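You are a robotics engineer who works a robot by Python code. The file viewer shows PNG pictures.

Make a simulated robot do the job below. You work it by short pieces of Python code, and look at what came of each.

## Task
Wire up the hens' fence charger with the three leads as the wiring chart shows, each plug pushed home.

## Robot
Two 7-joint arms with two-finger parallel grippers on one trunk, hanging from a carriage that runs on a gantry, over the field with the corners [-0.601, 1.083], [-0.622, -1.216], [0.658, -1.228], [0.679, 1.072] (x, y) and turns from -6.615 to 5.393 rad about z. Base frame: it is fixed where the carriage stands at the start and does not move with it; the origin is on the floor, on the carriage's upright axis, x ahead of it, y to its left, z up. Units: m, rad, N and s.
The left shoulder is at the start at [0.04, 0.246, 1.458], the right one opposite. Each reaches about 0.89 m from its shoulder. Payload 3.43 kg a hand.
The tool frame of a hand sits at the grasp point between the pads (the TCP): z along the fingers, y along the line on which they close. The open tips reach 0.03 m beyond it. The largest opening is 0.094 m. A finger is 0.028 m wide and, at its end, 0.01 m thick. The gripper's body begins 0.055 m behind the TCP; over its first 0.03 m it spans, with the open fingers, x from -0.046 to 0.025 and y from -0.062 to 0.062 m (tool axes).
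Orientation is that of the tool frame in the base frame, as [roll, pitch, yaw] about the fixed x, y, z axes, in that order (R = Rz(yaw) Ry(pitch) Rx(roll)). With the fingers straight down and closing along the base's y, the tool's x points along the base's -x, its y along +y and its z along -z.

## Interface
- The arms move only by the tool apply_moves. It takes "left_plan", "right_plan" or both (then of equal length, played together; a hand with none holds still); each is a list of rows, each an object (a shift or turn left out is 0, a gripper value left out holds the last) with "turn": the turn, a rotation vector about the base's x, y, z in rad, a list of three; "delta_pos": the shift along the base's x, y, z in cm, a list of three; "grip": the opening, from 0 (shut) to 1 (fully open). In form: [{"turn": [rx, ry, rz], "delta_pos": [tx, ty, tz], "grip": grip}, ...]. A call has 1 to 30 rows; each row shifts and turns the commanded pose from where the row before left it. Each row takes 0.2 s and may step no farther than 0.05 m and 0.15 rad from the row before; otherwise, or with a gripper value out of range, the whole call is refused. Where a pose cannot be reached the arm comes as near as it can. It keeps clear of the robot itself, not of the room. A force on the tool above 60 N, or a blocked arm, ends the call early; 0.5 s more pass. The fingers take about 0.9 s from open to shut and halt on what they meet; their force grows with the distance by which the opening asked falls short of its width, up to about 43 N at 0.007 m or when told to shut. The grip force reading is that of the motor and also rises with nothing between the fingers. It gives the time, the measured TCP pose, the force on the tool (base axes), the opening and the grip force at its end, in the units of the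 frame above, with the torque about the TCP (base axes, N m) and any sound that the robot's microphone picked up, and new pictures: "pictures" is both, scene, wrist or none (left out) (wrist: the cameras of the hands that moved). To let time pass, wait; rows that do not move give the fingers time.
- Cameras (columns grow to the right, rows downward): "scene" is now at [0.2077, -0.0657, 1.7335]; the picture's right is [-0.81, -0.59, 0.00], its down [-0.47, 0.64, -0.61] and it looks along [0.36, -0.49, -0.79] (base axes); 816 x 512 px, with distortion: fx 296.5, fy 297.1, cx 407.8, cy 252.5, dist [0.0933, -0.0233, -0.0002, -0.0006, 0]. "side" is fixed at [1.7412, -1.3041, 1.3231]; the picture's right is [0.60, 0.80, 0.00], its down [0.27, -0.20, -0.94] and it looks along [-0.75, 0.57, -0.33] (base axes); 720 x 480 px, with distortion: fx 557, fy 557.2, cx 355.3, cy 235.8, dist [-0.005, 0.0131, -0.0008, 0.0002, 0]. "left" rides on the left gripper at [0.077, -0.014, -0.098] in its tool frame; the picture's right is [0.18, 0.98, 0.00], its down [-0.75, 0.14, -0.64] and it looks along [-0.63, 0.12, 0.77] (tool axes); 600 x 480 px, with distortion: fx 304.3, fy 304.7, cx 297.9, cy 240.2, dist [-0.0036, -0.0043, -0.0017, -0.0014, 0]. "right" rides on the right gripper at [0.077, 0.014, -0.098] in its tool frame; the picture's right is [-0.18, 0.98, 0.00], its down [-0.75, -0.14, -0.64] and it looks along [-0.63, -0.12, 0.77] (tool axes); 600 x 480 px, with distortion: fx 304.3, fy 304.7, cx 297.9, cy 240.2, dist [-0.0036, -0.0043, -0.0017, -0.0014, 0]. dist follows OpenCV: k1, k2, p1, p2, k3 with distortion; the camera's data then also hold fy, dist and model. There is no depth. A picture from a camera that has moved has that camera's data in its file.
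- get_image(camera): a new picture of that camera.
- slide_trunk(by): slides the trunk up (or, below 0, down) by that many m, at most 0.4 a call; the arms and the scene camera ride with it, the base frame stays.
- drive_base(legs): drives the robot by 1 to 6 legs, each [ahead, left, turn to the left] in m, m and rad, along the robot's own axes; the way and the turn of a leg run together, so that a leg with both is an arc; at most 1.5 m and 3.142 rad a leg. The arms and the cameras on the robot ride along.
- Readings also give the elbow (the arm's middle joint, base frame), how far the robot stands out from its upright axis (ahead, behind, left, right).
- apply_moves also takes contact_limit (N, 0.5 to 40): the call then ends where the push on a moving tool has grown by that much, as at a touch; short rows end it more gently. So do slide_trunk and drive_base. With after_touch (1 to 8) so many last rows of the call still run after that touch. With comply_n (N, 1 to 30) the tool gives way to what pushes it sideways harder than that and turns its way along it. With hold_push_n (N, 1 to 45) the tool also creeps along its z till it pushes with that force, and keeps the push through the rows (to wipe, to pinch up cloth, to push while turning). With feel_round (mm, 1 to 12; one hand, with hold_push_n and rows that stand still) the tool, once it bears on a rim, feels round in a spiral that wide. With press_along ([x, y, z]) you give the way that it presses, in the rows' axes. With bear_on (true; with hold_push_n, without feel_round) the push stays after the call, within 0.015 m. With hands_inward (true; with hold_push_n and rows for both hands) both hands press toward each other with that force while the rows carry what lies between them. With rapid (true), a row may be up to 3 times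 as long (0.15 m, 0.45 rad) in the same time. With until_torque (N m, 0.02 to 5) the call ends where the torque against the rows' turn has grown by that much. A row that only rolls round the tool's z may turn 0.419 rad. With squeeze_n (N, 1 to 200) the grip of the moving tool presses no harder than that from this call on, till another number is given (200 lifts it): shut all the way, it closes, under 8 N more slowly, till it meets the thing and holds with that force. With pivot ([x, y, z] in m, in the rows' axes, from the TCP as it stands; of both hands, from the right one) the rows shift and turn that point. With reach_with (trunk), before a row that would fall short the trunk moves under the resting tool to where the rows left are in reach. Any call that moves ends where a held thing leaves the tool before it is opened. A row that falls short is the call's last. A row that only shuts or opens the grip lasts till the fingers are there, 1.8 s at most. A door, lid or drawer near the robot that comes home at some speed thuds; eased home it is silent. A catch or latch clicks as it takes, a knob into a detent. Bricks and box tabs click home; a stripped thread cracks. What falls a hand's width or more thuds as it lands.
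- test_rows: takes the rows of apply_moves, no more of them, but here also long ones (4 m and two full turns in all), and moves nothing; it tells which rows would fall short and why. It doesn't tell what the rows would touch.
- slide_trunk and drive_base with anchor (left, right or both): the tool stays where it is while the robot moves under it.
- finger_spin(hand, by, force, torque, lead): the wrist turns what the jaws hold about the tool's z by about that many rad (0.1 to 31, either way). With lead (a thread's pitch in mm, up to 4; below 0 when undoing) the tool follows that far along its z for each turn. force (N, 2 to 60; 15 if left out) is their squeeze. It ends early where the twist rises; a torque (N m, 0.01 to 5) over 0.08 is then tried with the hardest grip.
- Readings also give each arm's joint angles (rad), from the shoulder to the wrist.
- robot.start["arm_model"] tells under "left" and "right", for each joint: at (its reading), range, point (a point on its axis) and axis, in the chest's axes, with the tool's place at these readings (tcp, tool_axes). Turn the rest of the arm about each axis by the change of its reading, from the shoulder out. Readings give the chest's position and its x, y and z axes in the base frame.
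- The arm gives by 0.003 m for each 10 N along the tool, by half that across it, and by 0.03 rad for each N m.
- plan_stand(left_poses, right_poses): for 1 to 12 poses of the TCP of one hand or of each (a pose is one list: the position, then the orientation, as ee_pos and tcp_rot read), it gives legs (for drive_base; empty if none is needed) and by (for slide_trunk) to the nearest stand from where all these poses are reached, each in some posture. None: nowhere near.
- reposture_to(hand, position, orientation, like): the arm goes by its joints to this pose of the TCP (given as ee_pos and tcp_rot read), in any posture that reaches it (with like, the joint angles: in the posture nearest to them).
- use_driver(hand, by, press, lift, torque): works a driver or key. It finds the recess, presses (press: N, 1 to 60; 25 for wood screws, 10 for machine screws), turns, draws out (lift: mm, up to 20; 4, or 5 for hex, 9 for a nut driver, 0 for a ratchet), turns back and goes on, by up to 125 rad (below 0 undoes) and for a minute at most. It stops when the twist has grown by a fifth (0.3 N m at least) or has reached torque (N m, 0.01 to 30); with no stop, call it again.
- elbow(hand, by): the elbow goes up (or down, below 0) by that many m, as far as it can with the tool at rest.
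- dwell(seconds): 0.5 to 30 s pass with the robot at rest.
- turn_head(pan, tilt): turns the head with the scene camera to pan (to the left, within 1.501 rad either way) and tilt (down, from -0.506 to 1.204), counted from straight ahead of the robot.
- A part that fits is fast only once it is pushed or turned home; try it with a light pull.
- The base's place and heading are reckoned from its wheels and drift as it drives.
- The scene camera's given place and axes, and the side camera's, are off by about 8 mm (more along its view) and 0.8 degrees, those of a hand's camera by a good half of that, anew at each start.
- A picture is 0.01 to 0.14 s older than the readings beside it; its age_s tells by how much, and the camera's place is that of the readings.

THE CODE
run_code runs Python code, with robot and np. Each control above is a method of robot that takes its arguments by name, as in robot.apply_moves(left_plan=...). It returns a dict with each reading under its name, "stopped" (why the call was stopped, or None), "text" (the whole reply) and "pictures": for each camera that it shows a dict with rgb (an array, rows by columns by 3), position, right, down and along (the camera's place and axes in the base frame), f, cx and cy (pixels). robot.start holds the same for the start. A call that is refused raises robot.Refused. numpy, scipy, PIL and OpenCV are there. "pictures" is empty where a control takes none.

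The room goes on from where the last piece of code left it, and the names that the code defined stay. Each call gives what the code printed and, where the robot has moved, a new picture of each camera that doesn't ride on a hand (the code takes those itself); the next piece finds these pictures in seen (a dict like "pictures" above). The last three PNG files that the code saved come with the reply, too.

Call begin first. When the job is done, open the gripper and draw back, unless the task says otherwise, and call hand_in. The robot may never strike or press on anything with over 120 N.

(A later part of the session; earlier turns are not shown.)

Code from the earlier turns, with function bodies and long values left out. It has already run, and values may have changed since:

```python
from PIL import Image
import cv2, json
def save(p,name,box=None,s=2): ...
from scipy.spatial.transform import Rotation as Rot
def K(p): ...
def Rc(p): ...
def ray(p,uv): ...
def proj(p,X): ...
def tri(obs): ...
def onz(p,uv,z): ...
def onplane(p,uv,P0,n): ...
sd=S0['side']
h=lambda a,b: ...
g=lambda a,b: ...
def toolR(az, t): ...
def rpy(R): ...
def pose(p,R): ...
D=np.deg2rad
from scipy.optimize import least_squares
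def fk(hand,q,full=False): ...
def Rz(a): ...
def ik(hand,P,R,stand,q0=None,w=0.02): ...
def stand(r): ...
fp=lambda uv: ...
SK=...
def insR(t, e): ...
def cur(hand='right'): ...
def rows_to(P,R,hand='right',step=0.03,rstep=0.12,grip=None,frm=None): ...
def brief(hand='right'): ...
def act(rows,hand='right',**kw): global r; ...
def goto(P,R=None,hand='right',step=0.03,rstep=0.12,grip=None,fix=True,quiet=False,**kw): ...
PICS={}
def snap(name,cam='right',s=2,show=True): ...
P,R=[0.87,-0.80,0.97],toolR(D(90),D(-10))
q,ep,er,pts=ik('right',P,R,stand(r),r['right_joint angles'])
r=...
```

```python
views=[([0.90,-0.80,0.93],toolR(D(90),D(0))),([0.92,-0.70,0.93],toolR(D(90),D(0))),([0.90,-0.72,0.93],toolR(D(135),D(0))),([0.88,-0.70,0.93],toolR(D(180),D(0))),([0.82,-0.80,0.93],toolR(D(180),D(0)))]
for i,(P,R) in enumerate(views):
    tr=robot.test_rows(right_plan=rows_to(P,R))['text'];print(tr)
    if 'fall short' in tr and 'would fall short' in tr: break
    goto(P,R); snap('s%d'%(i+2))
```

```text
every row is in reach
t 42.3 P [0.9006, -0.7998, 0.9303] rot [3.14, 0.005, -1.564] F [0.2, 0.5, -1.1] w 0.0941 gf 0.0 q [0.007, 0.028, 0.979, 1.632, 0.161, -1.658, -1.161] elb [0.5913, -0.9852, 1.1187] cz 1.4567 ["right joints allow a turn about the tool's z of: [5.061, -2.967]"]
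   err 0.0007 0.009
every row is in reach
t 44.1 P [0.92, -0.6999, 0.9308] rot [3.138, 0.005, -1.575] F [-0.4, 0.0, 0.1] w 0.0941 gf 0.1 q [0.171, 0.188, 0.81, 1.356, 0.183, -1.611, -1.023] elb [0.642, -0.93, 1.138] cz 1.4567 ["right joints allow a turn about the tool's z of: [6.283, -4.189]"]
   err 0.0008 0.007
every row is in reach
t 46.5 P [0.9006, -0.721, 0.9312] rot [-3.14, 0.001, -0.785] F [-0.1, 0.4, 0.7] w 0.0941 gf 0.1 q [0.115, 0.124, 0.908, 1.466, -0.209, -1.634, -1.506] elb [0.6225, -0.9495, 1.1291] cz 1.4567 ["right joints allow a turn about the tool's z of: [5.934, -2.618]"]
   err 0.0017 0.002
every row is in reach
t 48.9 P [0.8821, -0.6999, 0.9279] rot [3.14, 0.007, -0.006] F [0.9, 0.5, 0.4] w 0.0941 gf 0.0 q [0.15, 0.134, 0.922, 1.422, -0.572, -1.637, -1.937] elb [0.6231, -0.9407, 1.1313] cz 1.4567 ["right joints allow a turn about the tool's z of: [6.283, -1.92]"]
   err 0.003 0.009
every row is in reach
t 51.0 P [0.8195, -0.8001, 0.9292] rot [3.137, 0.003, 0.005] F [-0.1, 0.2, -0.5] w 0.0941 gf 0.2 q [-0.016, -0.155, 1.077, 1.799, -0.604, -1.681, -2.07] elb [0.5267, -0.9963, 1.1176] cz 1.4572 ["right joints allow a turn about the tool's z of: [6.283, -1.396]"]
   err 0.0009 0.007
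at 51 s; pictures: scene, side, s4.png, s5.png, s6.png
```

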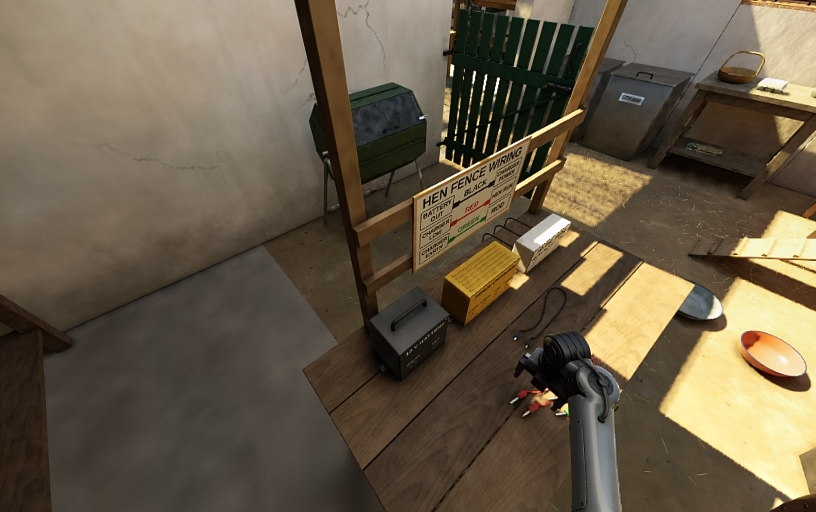

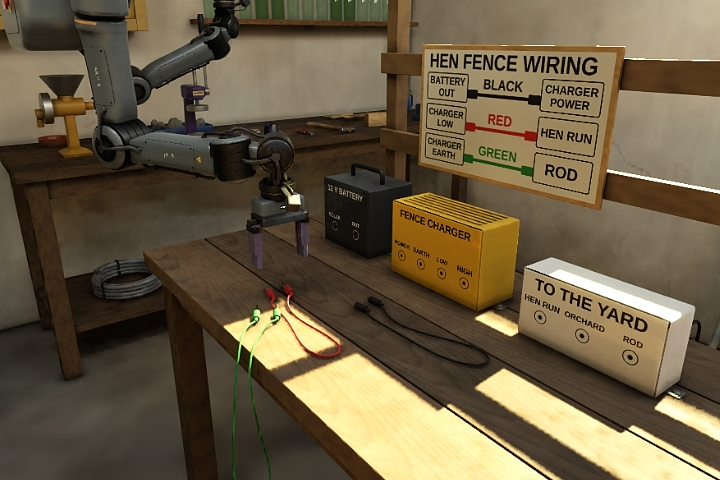

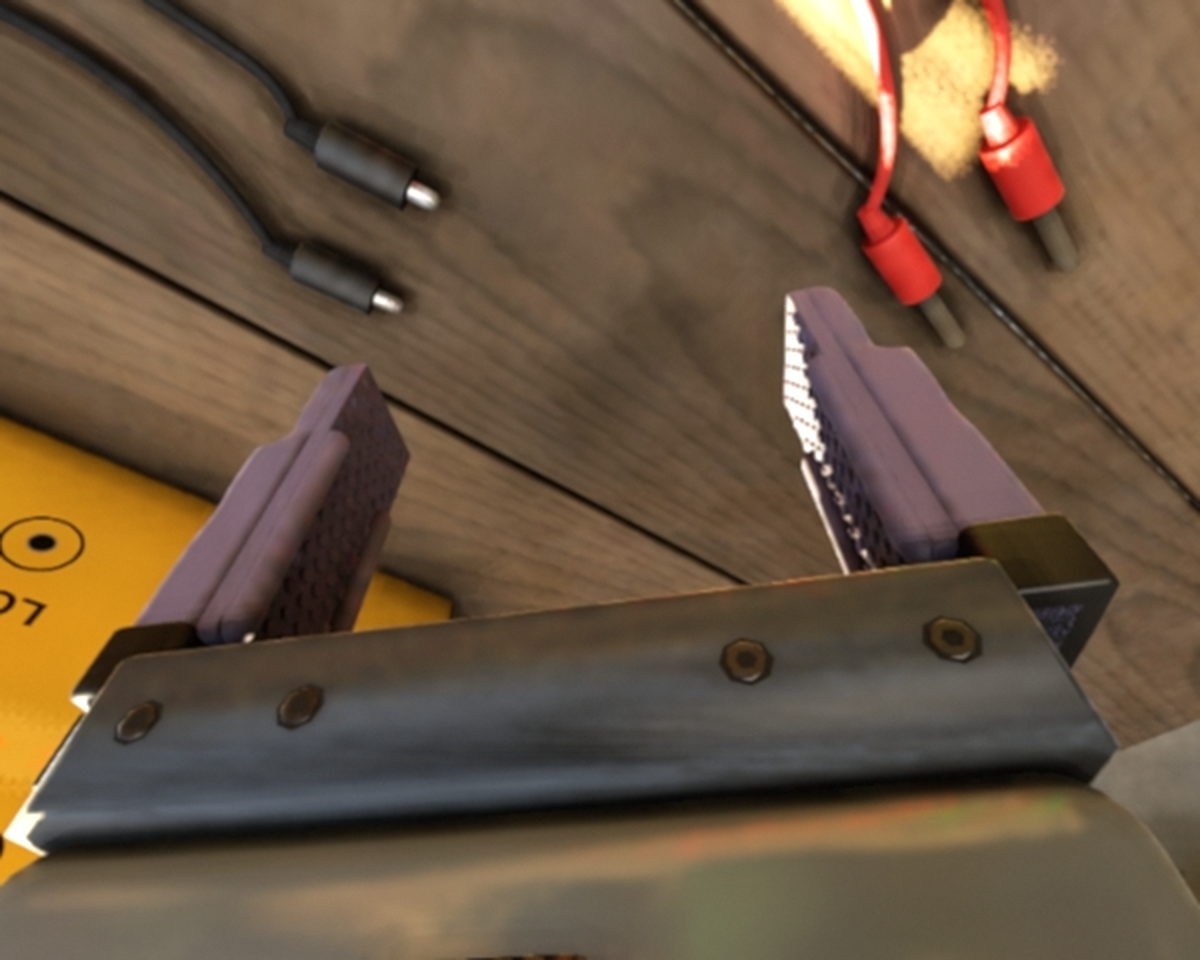

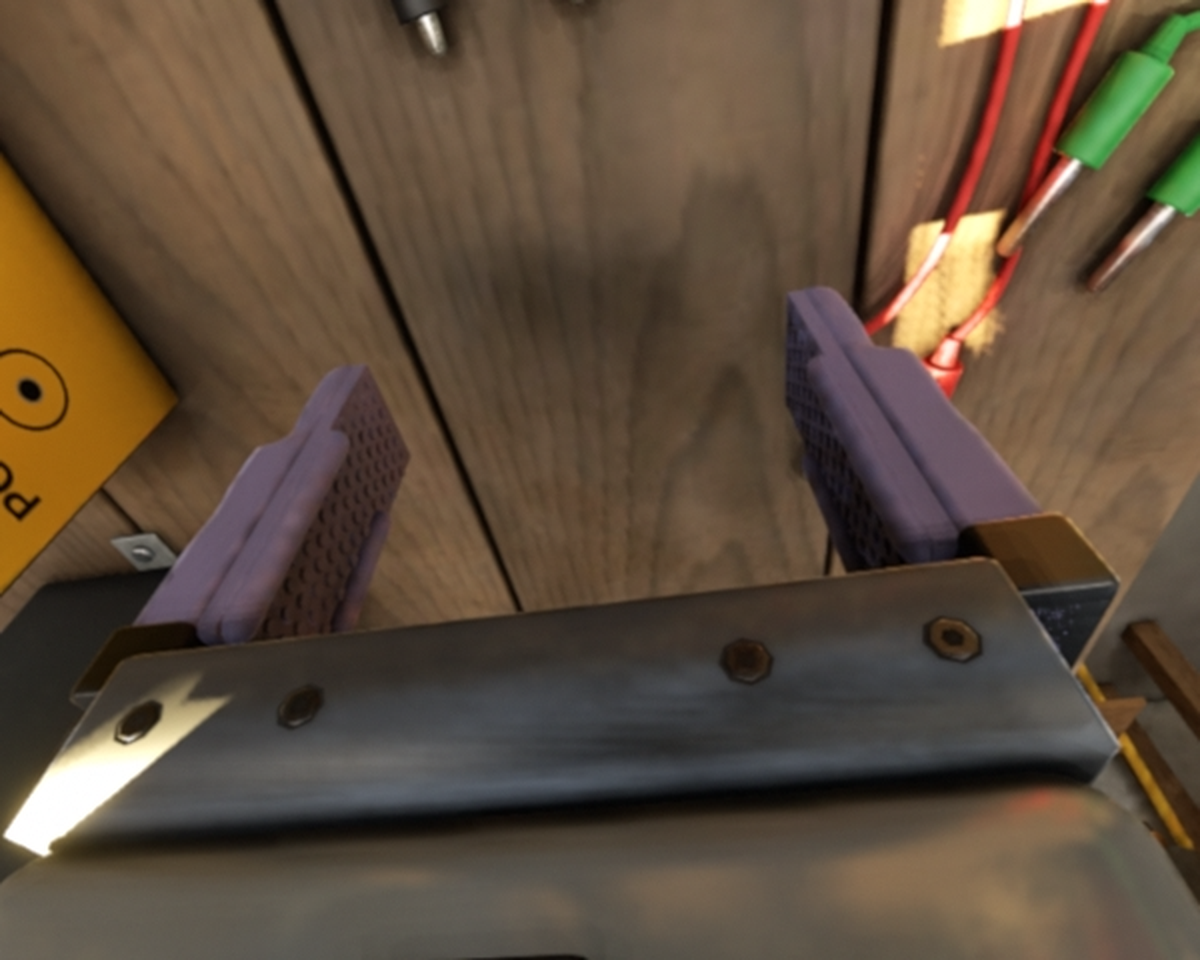

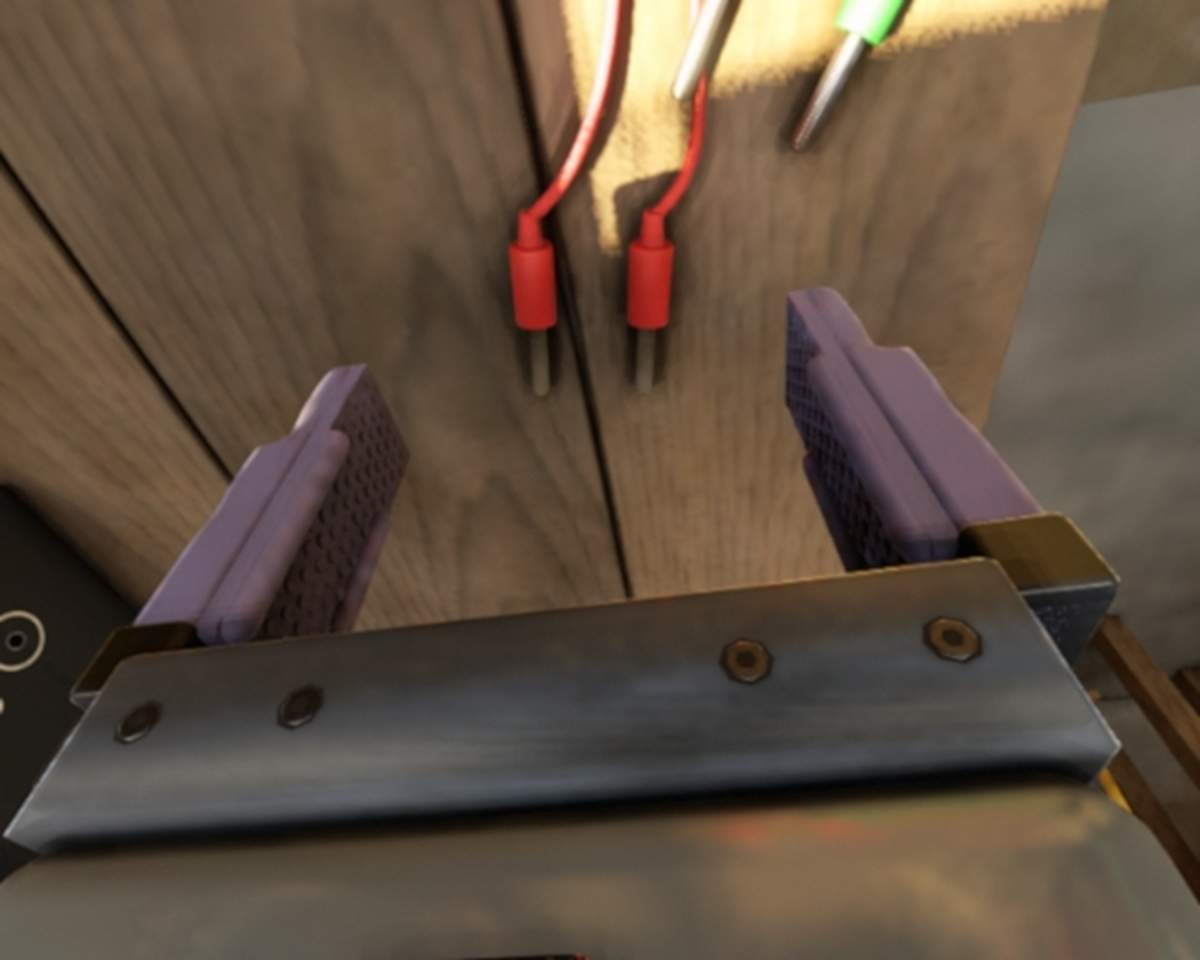

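```python
goto([0.90,-0.74,0.93],toolR(D(90),D(10)),quiet=True)
goto([0.95,-0.66,0.93],toolR(D(90),D(35)),quiet=True); snap('s7')
save(PICS['s2'],'s2.png');save(PICS['s3'],'s3.png')
```

```text
at 57 s; pictures: scene, side, s7.png, s2.png, s3.png
```

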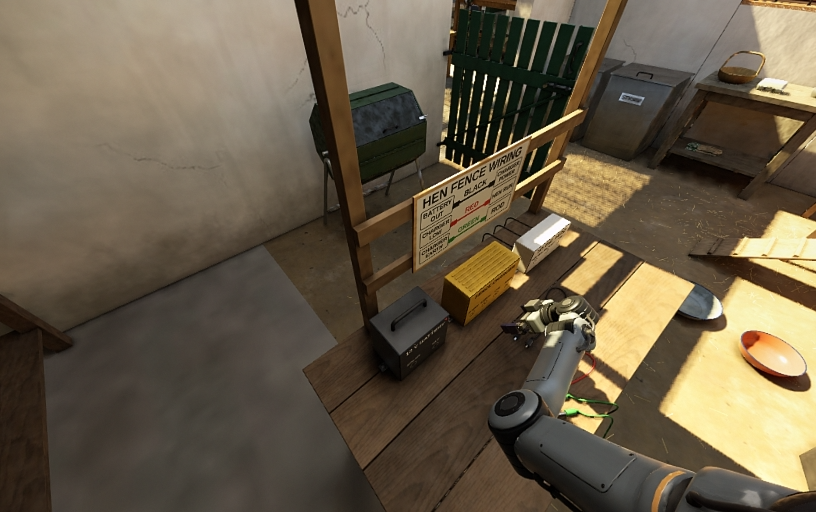

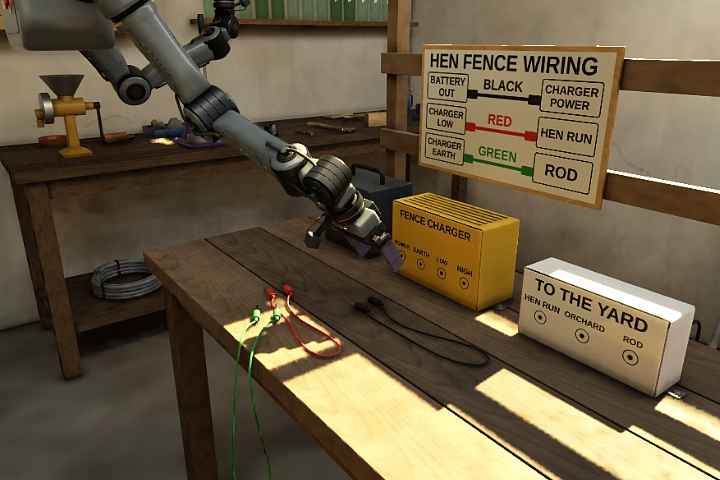

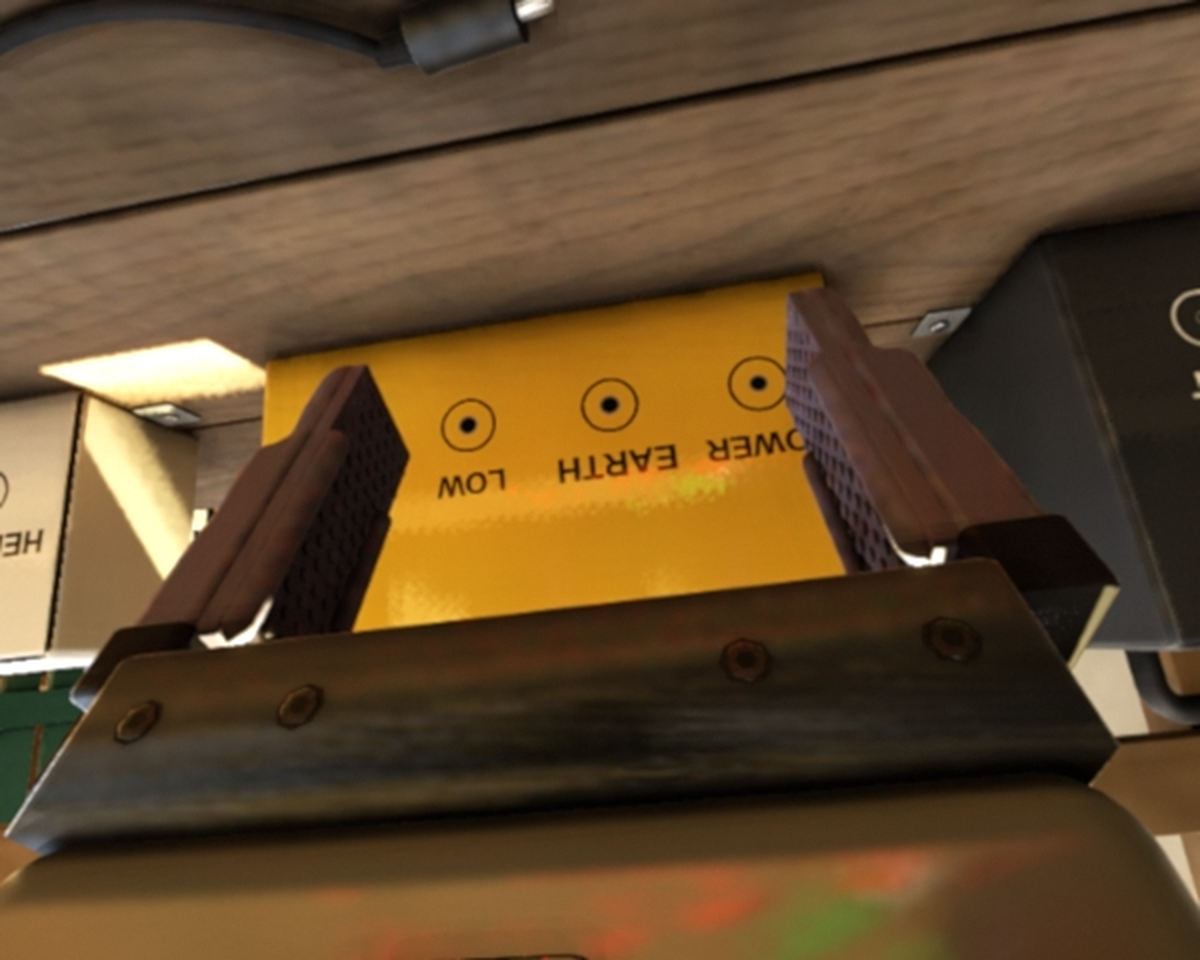

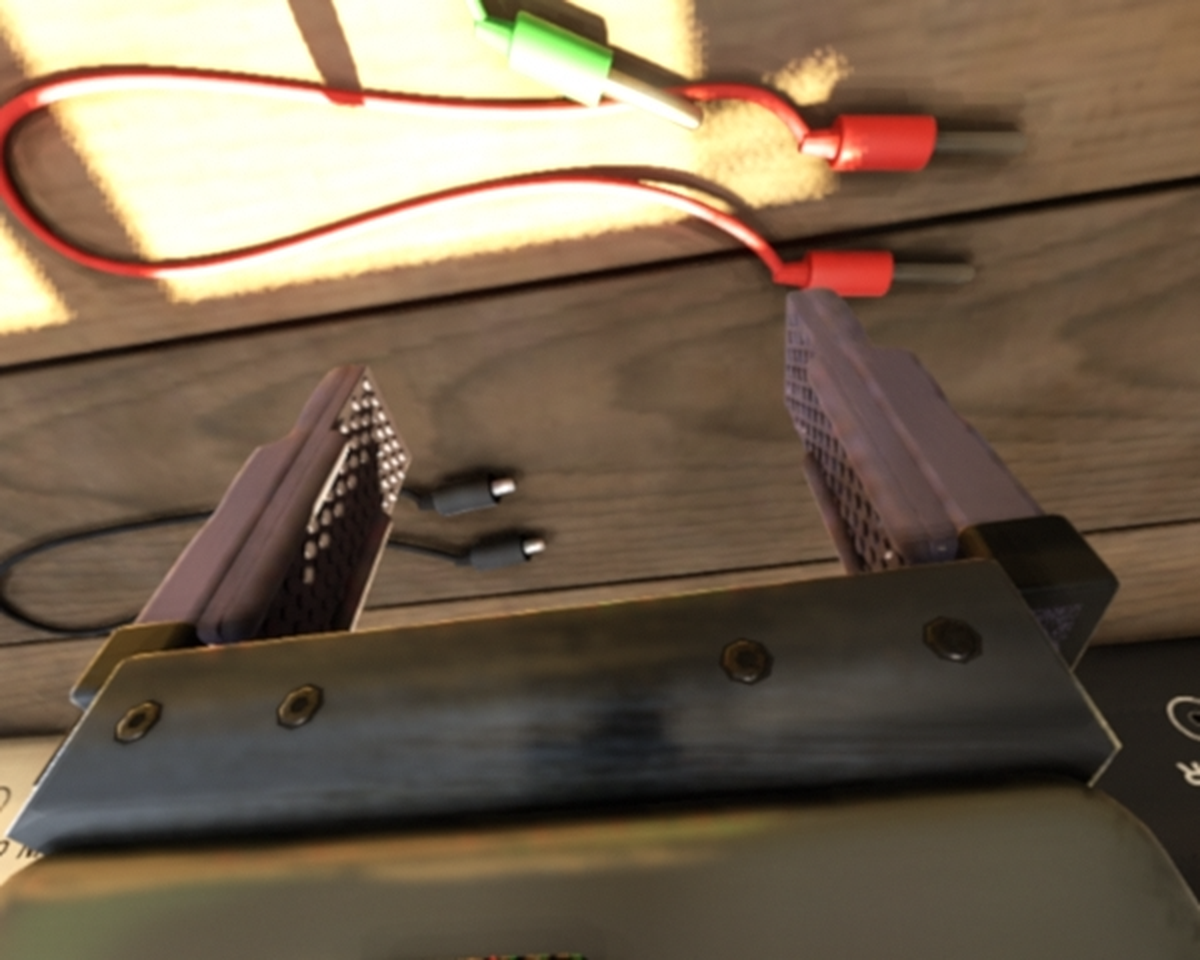

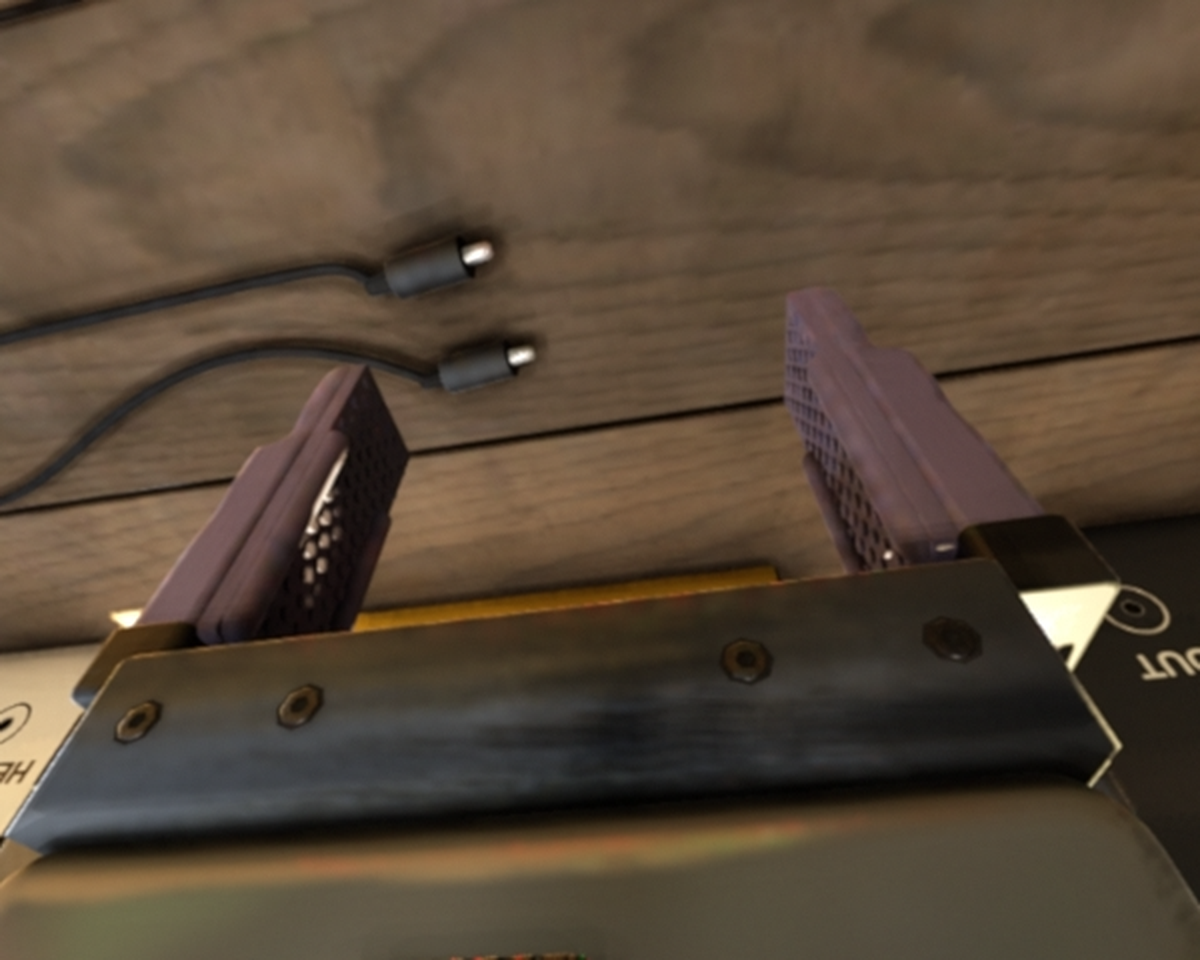

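```python
r=robot.slide_trunk(by=-0.1,anchor='right'); brief()
views=[([0.93,-0.62,0.91],toolR(D(90),D(30))),
([0.95,-0.64,0.92],insR(D(35),D(60))),
([0.93,-0.64,0.92],insR(D(35),D(35))),
([0.90,-0.64,0.92],toolR(D(65),D(35))),
([0.96,-0.64,0.92],toolR(D(115),D(30))),
([0.84,-0.65,0.92],insR(D(35),D(110))),
([0.75,-0.63,0.91],toolR(D(90),D(30))),
]
for i,(P,R) in enumerate(views):
    tr=robot.test_rows(right_plan=rows_to(P,R))['text']
    if 'would fall short' in tr: print(i,tr); continue
    goto(P,R); snap('k%d'%i,show=False)
def sheet(names,fn,cols=2,s=1.2):
    ims=[cv2.resize(PICS[n]['rgb'],None,fx=s,fy=s,interpolation=cv2.INTER_CUBIC) for n in names if n in PICS]
    while len(ims)%cols: ims.append(np.zeros_like(ims[0]))
    Image.fromarray(np.vstack([np.hstack(ims[i:i+cols]) for i in range(0,len(ims),cols)])).save(fn)
sheet(['k0','k1','k2','k3'],'a.png',s=1);sheet(['k4','k5','k6'],'b.png',s=1)
```

```text
t 58.7 P [0.9511, -0.6604, 0.9313] rot [-3.136, 0.608, -1.574] F [0.5, 0.4, 0.6] w 0.0941 gf 0.0 q [0.613, 0.007, 1.503, 1.581, -0.211, -1.59, -1.302] elb [0.5932, -0.809, 1.0853] cz 1.3616 []
t 60.1 P [0.9297, -0.6206, 0.9101] rot [-3.14, 0.528, -1.569] F [0.4, -0.1, 0.1] w 0.0941 gf 0.0 q [0.522, 0.0, 1.3, 1.499, -0.145, -1.504, -1.171] elb [0.5891, -0.8324, 1.07] cz 1.3615 ["right joints allow a turn about the tool's z of: [6.283, -4.363]"]
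   err 0.0007 0.005
t 62.9 P [0.948, -0.6401, 0.921] rot [-2.521, 0.519, -1.234] F [-0.8, 0.5, 0.7] w 0.0941 gf 0.0 q [0.393, -0.168, 1.281, 1.702, -0.197, -1.047, -1.374] elb [0.5281, -0.8674, 1.0473] cz 1.3572 ["right joints allow a turn about the tool's z of: [6.283, -4.189]"]
   err 0.0022 0.007
t 65.9 P [0.9311, -0.6393, 0.9193] rot [-2.091, 0.329, -1.047] F [-0.4, 0.2, 0.2] w 0.0941 gf 0.1 q [-0.103, -0.038, 0.686, 1.735, 0.148, -0.555, -1.164] elb [0.5627, -1.0198, 1.0203] cz 1.3569 ["right joints allow a turn about the tool's z of: [0.873, -3.491]"]
   err 0.0015 0.007
t 68.8 P [0.8998, -0.6384, 0.92] rot [3.136, 0.617, -2.015] F [0.2, -0.5, -0.8] w 0.0941 gf 0.1 q [0.353, -0.19, 1.183, 1.772, -0.152, -1.288, -0.665] elb [0.5204, -0.8732, 1.045] cz 1.3569 ["right joints allow a turn about the tool's z of: [6.283, -5.585]"]
   err 0.0016 0.009
t 71.5 P [0.9612, -0.6403, 0.9213] rot [-3.135, 0.526, -1.137] F [0.5, 0.2, 0.4] w 0.0941 gf 0.1 q [0.618, 0.22, 1.482, 1.258, -0.628, -1.735, -1.236] elb [0.6634, -0.8181, 1.0976] cz 1.3569 ["right joints allow a turn about the tool's z of: [5.934, -2.443]"]
   err 0.0018 0.009
t 73.8 P [0.8394, -0.6496, 0.9204] rot [2.718, 0.573, -1.806] F [0.3, 0.3, 0.0] w 0.0941 gf 0.0 q [0.747, -0.143, 1.695, 1.672, -0.463, -1.843, -1.025] elb [0.5405, -0.7796, 1.1062] cz 1.3569 ["right joints allow a turn about the tool's z of: [0.524, -2.443]"]
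   err 0.0008 0.007
t 77.3 P [0.749, -0.6304, 0.9086] rot [3.14, 0.52, -1.574] F [0.0, 0.4, 0.5] w 0.0941 gf 0.0 q [0.208, -0.248, 1.098, 1.857, -1.216, -1.388, 0.091] elb [0.4995, -0.9218, 1.0341] cz 1.3597 ["right joints allow a turn about the tool's z of: [0.0, -4.538]"]
   err 0.0018 0.005
at 77 s; pictures: scene, side, a.png, b.png
```

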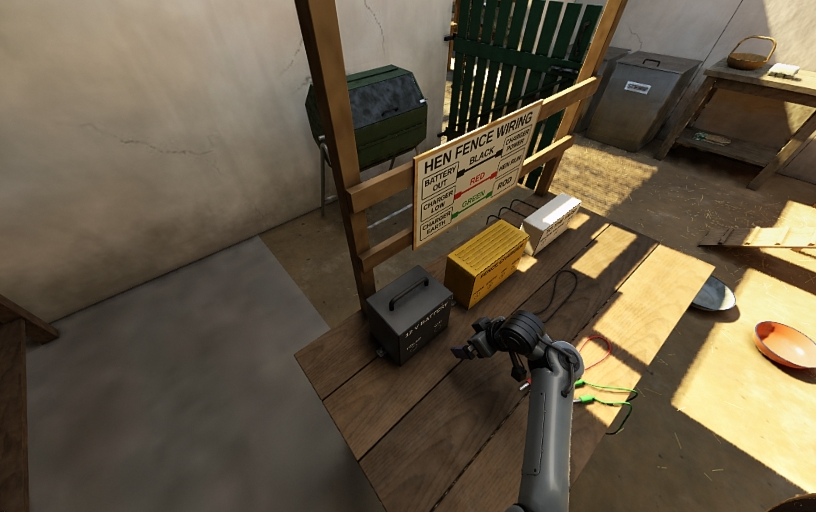

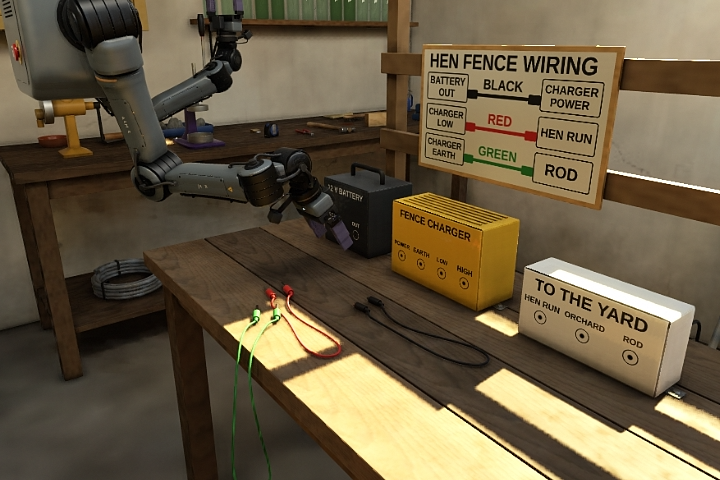

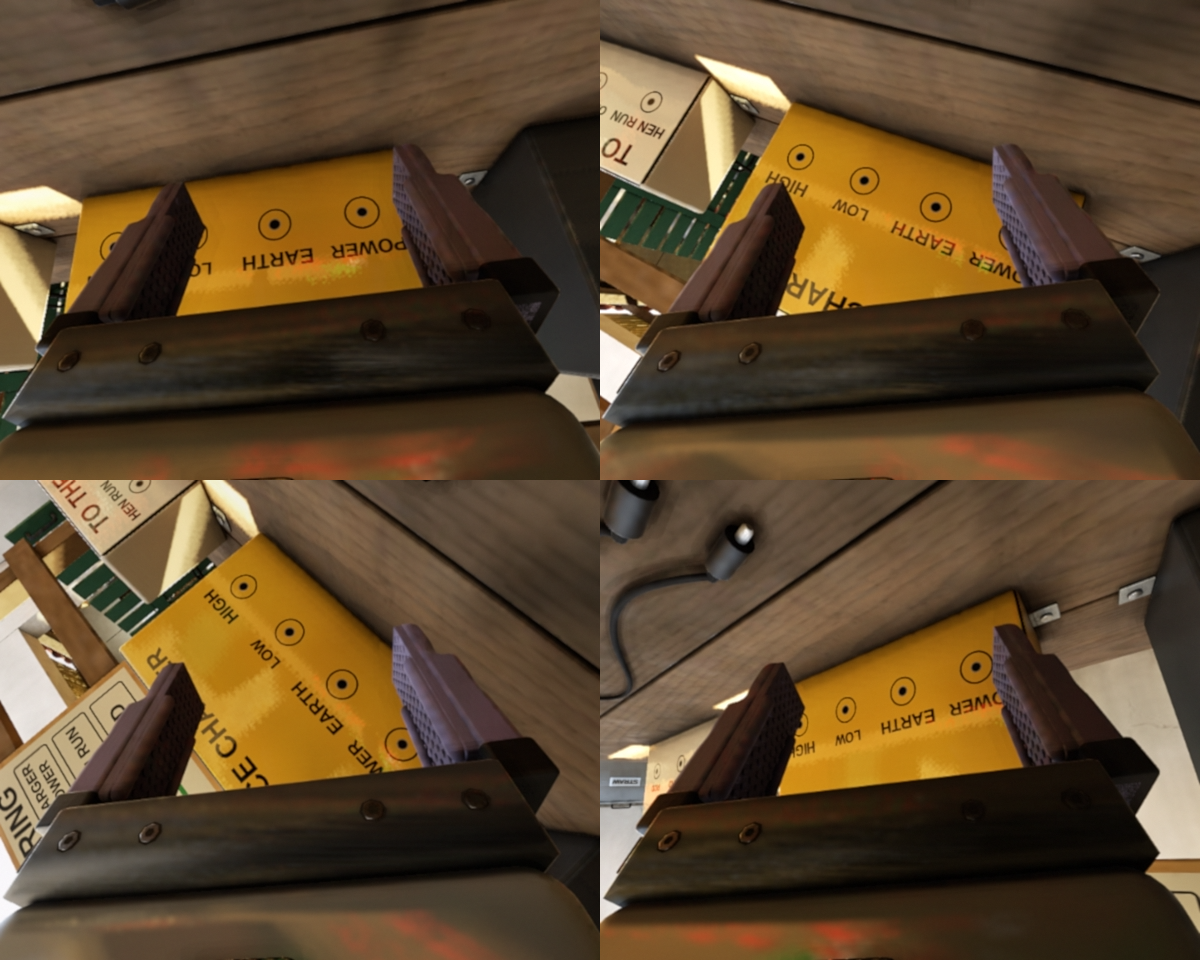

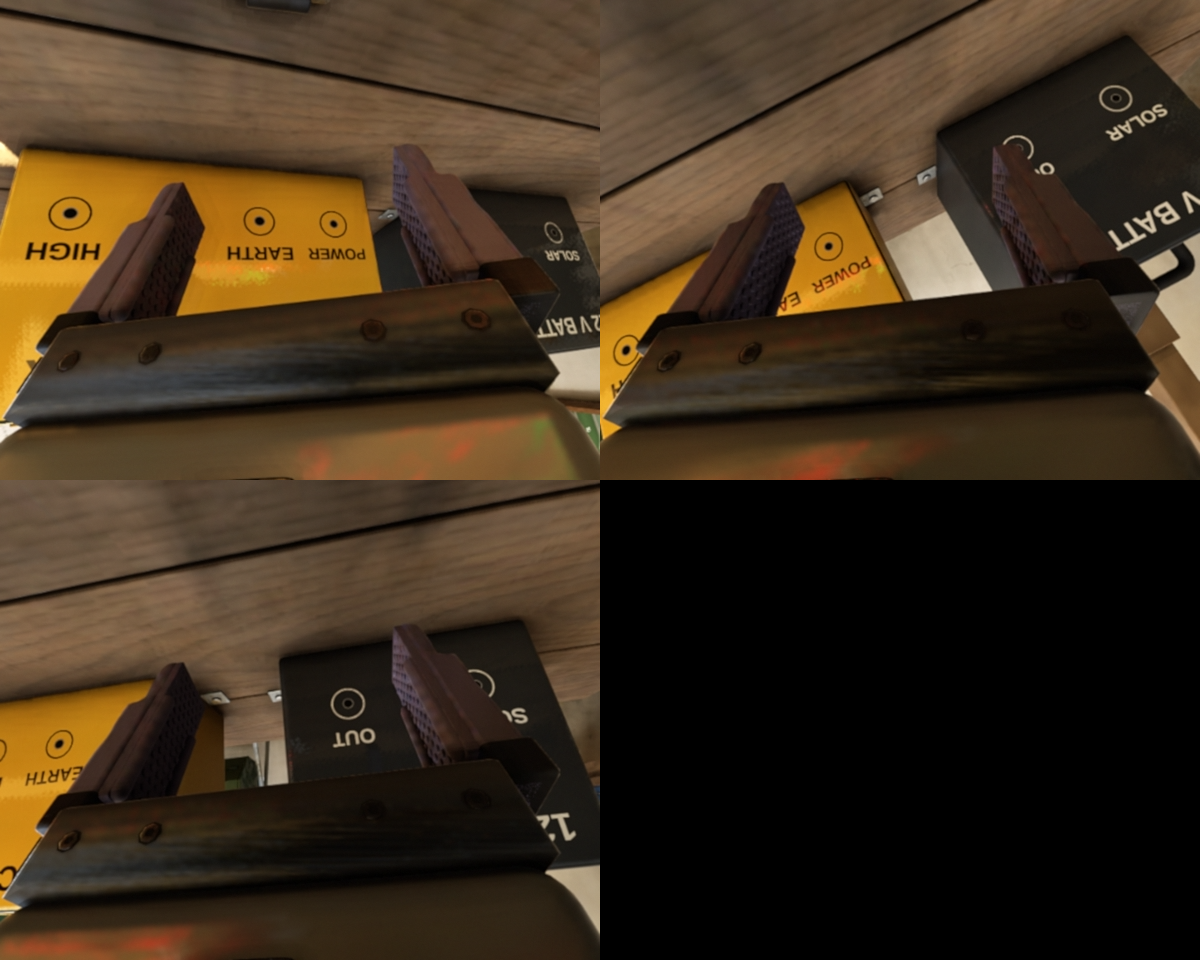

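```python
def refine(p,uv,rad=5):
    gimg=p['rgb'].astype(float).sum(2);u,v=uv
    for it in range(5):
        x0,y0=int(round(u)),int(round(v));ys,xs=np.mgrid[y0-rad-2:y0+rad+3,x0-rad-2:x0+rad+3]
        ok=(xs>=0)&(ys>=0)&(xs<gimg.shape[1])&(ys<gimg.shape[0]);xs=xs[ok];ys=ys[ok]
        m=((xs-u)**2+(ys-v)**2)<=rad**2;val=gimg[ys,xs]
        lo=val[m].min();hi=np.percentile(val[m],85);w=np.clip((lo+0.7*(hi-lo))-val,0,None)*m
        u,v=(w*xs).sum()/w.sum(),(w*ys).sum()/w.sum()
    return (u,v)
OBS=[]
def add(n,name,uv,ref=True,rad=6,w=1.0):
    u=refine(PICS[n],uv,rad) if ref else uv
    OBS.append((n,name,np.array(u),w))
for n,d in dict(k0=dict(earth=(274,224),power=(361,212)),k1=dict(high=(200,157),low=(264,181),earth=(335,207)),
  k2=dict(high=(243,106),low=(289,152),earth=(342,204),power=(402,264)),k3=dict(low=(245,229),earth=(302,211),power=(375,187)),
  k4=dict(high=(69,213),earth=(259,221),power=(333,224)),k5=dict(power=(228,246),low=(25,350)),k6=dict(power=(59,264)),
  s7=dict(low=(234,212),earth=(304.5,202),power=(379,191.5)),s4=dict(low=(20.5,271)),s5=dict(power=(14.5,195))).items():
    for k,uv in d.items(): add(n,k,uv)
add('k1','hen',(51,102),rad=4);add('k2','hen',(139,4.5),rad=3,w=0.3)
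add('k6','out',(347,223.5),rad=4);add('s3','out',h(1132,608),rad=3);add('s6','out',h(15,640),rad=4);add('k5','solar',(515,98),rad=3);add('k4','solar',(553,232),rad=2,w=.5);add('s1','solar',h(1139,746),rad=3)
# pin tips
for n,k,uv in [('s2','r1',(975,272)),('s2','r2',(1022,143)),('s6','r1',(542,396)),('s6','r2',(645,391)),('s4','r1',(958,345)),('s4','r2',(1070,268)),('s1','r2',(857,204)),
  ('s1','g2',(605,187)),('s1','g1',(643,70)),('s2','g2',(701,122)),('s5','g2',(1001,253)),('s5','g1',(1092,290)),('s6','g2',(680,98)),('s6','g1',(797,149)),
  ('s1','b2',(470,499)),('s1','b1',(499,562)),('s2','b2',(513,485)),('s2','b1',(544,545)),('s3','b2',(492,249)),('s3','b1',(534,353)),('s4','b2',(438,202)),('s4','b1',(402,306)),('s5','b1',(438,53)),('k3','b1',(296,100))]:
    add(n,k,h(*uv),ref=False,w=0.4)
def corr(p,c):
    q=dict(p);R=Rc(p);R2=R@Rot.from_rotvec(c[:3]).as_matrix()
    q['position']=np.array(p['position'])+R@c[3:6];q['right'],q['down'],q['along']=R2.T
    return q
def BA(OBS,c0=np.zeros(6)):
    names=sorted({o[1] for o in OBS})
    X0=[tri([(PICS[o[0]],o[2]) for o in OBS if o[1]==k])[0] for k in names]
    def f(x):
        cs={n:corr(PICS[n],x[:6]) for n in {o[0] for o in OBS}}
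        e=[(proj(cs[n],x[6+3*names.index(k):9+3*names.index(k)])[0]-uv)*w for n,k,uv,w in OBS]
        return np.r_[np.ravel(e),x[:3]/0.01*.5,x[3:6]/0.005*.5]
    s=least_squares(f,np.r_[c0,np.ravel(X0)],loss='soft_l1',x_scale=0.001)
    e=f(s.x)[:-6].reshape(-1,2)
    cov=np.linalg.inv(s.jac.T@s.jac)*np.mean(e**2)
    return s.x[:6],{k:s.x[6+3*i:9+3*i] for i,k in enumerate(names)},e,np.sqrt(np.diag(cov))
CAL,PT,e,sg=BA(OBS)
print(CAL,sg[:6]);print('rms',np.sqrt(np.mean(e**2)))
for k in PT: print(k,PT[k])
for o,ee in zip(OBS,e): print(o[0],o[1],np.round(ee/o[3],1),end='; ')
p=corr(PICS['s3'],CAL);P,R=p['tcp']
print();print('cam in tool',R.T@(p['position']-P))
for uv in [(365,365),(409,455),(787,293),(785,397)]:
    o,d=ray(p,h(*uv));o=R.T@(o-P);d=R.T@d
    print(uv,o+d*(0.03-o[2])/d[2], o+d*((0.047*np.sign(uv[0]-600))-o[1])/d[1])
```

```text
[-0.0005  0.0086 -0.0012  0.0021  0.0012  0.0046] [0.0437 0.0322 0.0203 0.0085 0.0119 0.0069]
rms 9.081409485498293
b1 [ 0.9438 -0.6734  0.8269]
b2 [ 0.9484 -0.7109  0.8242]
earth [ 0.9536 -0.5365  0.8693]
g1 [ 0.8411 -0.8683  0.8257]
g2 [ 0.8597 -0.835   0.8253]
hen [ 1.2416 -0.5462  0.8713]
high [ 1.0753 -0.5399  0.8703]
low [ 1.0137 -0.5417  0.8709]
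out [ 0.7188 -0.5333  0.8682]
power [ 0.8923 -0.5398  0.8709]
r1 [ 0.771  -0.7743  0.8238]
r2 [ 0.7675 -0.8133  0.8263]
solar [ 0.6304 -0.5333  0.8684]
k0 earth [-0.1  0.3]; k0 power [0.2 0. ]; k1 high [-0.2  0.1]; k1 low [-0.5 -0.5]; k1 earth [ 0.2 -0.6]; k2 high [0.1 0.3]; k2 low [-0.4 -0.5]; k2 earth [ 1.  -0.2]; k2 power [ 0.4 -0.1]; k3 low [-2.5  1.8]; k3 earth [-0.5  1.3]; k3 power [-2.7  1.7]; k4 high [-0.  -0.2]; k4 earth [-0.4 -0.2]; k4 power [ 1.5 -0.3]; k5 power [-2.   2.8]; k5 low [ 62.6 -30.7]; k6 power [64.  -7.7]; s7 low [2.1 0.4]; s7 earth [1.9 0.4]; s7 power [ 2.3 -0. ]; s4 low [-0.1 -0.3]; s5 power [-0.4 -0.2]; k1 hen [-0. -0.]; k2 hen [-0.   0.3]; k6 out [ 0.  -0.1]; s3 out [-0.2 -0.8]; s6 out [-0.4  0.9]; k5 solar [ 0.3 -0.1]; k4 solar [-0.3 -0.8]; s1 solar [-0.3  0.4]; s2 r1 [-0.9 -0.7]; s2 r2 [-1.9 -0.1]; s6 r1 [-0.1  0.3]; s6 r2 [-0.5  0.4]; s4 r1 [0.4 0.9]; s4 r2 [0.7 0.1]; s1 r2 [ 1.4 -0.2]; s1 g2 [0.1 0.2]; s1 g1 [-0.4  0.1]; s2 g2 [-1.2 -0.6]; s5 g2 [0.3 0.2]; s5 g1 [-0.3  0.1]; s6 g2 [-0.7  0.7]; s6 g1 [0.4 0.2]; s1 b2 [-0.1  0.3]; s1 b1 [-0.7  0.2]; s2 b2 [ 0.  -0.5]; s2 b1 [-0.5  0.6]; s3 b2 [-0.4 -0.3]; s3 b1 [-0.6 -0.5]; s4 b2 [-0.   0.7]; s4 b1 [-0.6  1.6]; s5 b1 [-0.3  0.5]; k3 b1 [-0.3 -1.1]; 
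cam in tool [ 0.074   0.0165 -0.0945]
(365, 365) [ 0.0149 -0.0477  0.03  ] [ 0.0155 -0.047   0.0287]
(409, 455) [-0.0116 -0.0474  0.03  ] [-0.011  -0.047   0.0292]
(787, 293) [0.015  0.0475 0.03  ] [0.016  0.047  0.0278]
(785, 397) [-0.0113  0.0476  0.03  ] [-0.0097  0.047   0.0277]
at 77 s; pictures: none, as the robot has not moved
```

```python
OBS=[(n,{('k5','low'):'high',('k6','power'):'earth'}.get((n,k),k),uv,w) for n,k,uv,w in OBS]
CAL,PT,e,sg=BA(OBS)
print(CAL,sg[:6]);print('rms',np.sqrt(np.mean(e**2)))
for k in PT: print(k,PT[k])
for o,ee in zip(OBS,e): print(o[0],o[1],np.round(ee/o[3],1),end='; ')
p=corr(PICS['s3'],CAL);P,R=p['tcp']
print();print('cam in tool',R.T@(p['position']-P))
for uv in [(365,365),(409,455),(787,293),(785,397)]:
    o,d=ray(p,h(*uv));o=R.T@(o-P);d=R.T@d
    print(uv,o+d*(0.03-o[2])/d[2], o+d*((0.047*np.sign(uv[0]-600))-o[1])/d[1])
def C(n): return corr(PICS[n],CAL)
def ortho(p,O,U,V,wu,wv,res=0.0002,grid=0.01,fn=None):
    # picture of the plane O+u*U+v*V, u right, v up, centred on O
    nu,nv=int(wu/res),int(wv/res)
    u=(np.arange(nu)-nu/2)*res;v=-(np.arange(nv)-nv/2)*res
    X=np.array(O)+u[None,:,None]*np.array(U)+v[:,None,None]*np.array(V)
    c=(X-p['position'])@Rc(p);x=c[...,0]/c[...,2];y=c[...,1]/c[...,2];r2=x*x+y*y
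    k1,k2,p1,p2,k3=p['dist'];f=1+k1*r2+k2*r2*r2
    xd=x*f+2*p1*x*y+p2*(r2+2*x*x);yd=y*f+p1*(r2+2*y*y)+2*p2*x*y
    im=cv2.remap(p['rgb'],(xd*p['f']+p['cx']).astype('f4'),(yd*p['fy']+p['cy']).astype('f4'),cv2.INTER_CUBIC)
    im=np.ascontiguousarray(im)
    if grid:
        for a in np.arange(-int(wu/2/grid),int(wu/2/grid)+1):
            for b in np.arange(-int(wv/2/grid),int(wv/2/grid)+1):
                cv2.drawMarker(im,(int(round(nu/2+a*grid/res)),int(round(nv/2-b*grid/res))),(0,255,255) if (a or b) else (255,0,255),cv2.MARKER_CROSS,7 if (a or b) else 15,1)
    if fn: Image.fromarray(im).save(fn)
    return im
X_,Y_,Z_=np.eye(3)
a=np.hstack([ortho(C('s4'),[0.97,-0.69,0.826],X_,Y_,0.12,0.1),ortho(C('s3'),[0.97,-0.69,0.826],X_,Y_,0.12,0.1)]);Image.fromarray(a).save('a.png')
a=np.hstack([ortho(C('s6'),[0.81,-0.80,0.826],X_,Y_,0.12,0.1),ortho(C('s2'),[0.81,-0.80,0.826],X_,Y_,0.12,0.1)]);Image.fromarray(a).save('b.png')
a=np.hstack([ortho(C('s5'),[0.88,-0.86,0.826],X_,Y_,0.12,0.1),ortho(C('s1'),[0.88,-0.86,0.826],X_,Y_,0.12,0.1)]);Image.fromarray(a).save('c.png')
```

```text
[-0.0021  0.0051 -0.0037  0.0035  0.0018  0.003 ] [0.0023 0.0014 0.0009 0.0004 0.0006 0.0003]
rms 0.5057139917756749
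b1 [ 0.9437 -0.6735  0.8276]
b2 [ 0.948  -0.7112  0.8263]
earth [ 0.9532 -0.5358  0.8697]
g1 [ 0.8412 -0.8686  0.8272]
g2 [ 0.8597 -0.8352  0.8268]
hen [ 1.2504 -0.5416  0.871 ]
high [ 1.0772 -0.5369  0.8699]
low [ 1.0154 -0.5363  0.8696]
out [ 0.7181 -0.5325  0.8694]
power [ 0.8911 -0.5362  0.8699]
r1 [ 0.7708 -0.7746  0.8253]
r2 [ 0.7674 -0.8136  0.8278]
solar [ 0.6293 -0.5327  0.8688]
k0 earth [ 0.1 -0.1]; k0 power [ 0.2 -0.5]; k1 high [ 0.1 -0.1]; k1 low [-0.2 -0.6]; k1 earth [-0.3 -0.5]; k2 high [0.3 0.5]; k2 low [ 0.3 -0.1]; k2 earth [ 0.1 -0. ]; k2 power [ 0.1 -0.2]; k3 low [0.1 0.7]; k3 earth [-0.1  0.8]; k3 power [-0.7  0.5]; k4 high [-0.1 -0.6]; k4 earth [-0.3 -0.5]; k4 power [ 0.2 -0.6]; k5 power [0.4 0.4]; k5 high [0.  0.8]; k6 earth [0.1 0.3]; s7 low [2.3 0.3]; s7 earth [2.1 0.1]; s7 power [ 2.2 -0.4]; s4 low [-0.2 -0.6]; s5 power [-0.8 -0.1]; k1 hen [-0. -0.]; k2 hen [-0.   0.3]; k6 out [0.1 0.6]; s3 out [-0.4  0.1]; s6 out [ 0.5 -0. ]; k5 solar [ 0.4 -0.1]; k4 solar [-0.7 -0.6]; s1 solar [-0.3  0.3]; s2 r1 [-1.2 -0.8]; s2 r2 [-2.3 -0.1]; s6 r1 [-0.1  0.4]; s6 r2 [-0.8  0.6]; s4 r1 [0.4 1.1]; s4 r2 [0.7 0.4]; s1 r2 [ 1.1 -0.7]; s1 g2 [-0.4 -0.4]; s1 g1 [-1.1 -0.4]; s2 g2 [-2.1 -0.7]; s5 g2 [0.1 0.7]; s5 g1 [-0.3  0.4]; s6 g2 [-1.1  1.2]; s6 g1 [-0.1  0.3]; s1 b2 [-0.2 -0.2]; s1 b1 [-0.8 -0.9]; s2 b2 [-0.1 -0.6]; s2 b1 [-0.8 -0.4]; s3 b2 [-0.7 -0.3]; s3 b1 [-0.9 -1.1]; s4 b2 [-0.   1.2]; s4 b1 [-0.5  1.1]; s5 b1 [-0.5  1.2]; k3 b1 [ 0. -0.]; 
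cam in tool [ 0.0743  0.018  -0.0961]
(365, 365) [ 0.0142 -0.0478  0.03  ] [ 0.0149 -0.047   0.0285]
(409, 455) [-0.0127 -0.0476  0.03  ] [-0.0119 -0.047   0.0289]
(787, 293) [0.0144 0.0488 0.03  ] [0.0179 0.047  0.0226]
(785, 397) [-0.0121  0.0488  0.03  ] [-0.007   0.047   0.0225]
at 77 s; pictures: a.png, b.png, c.png
```

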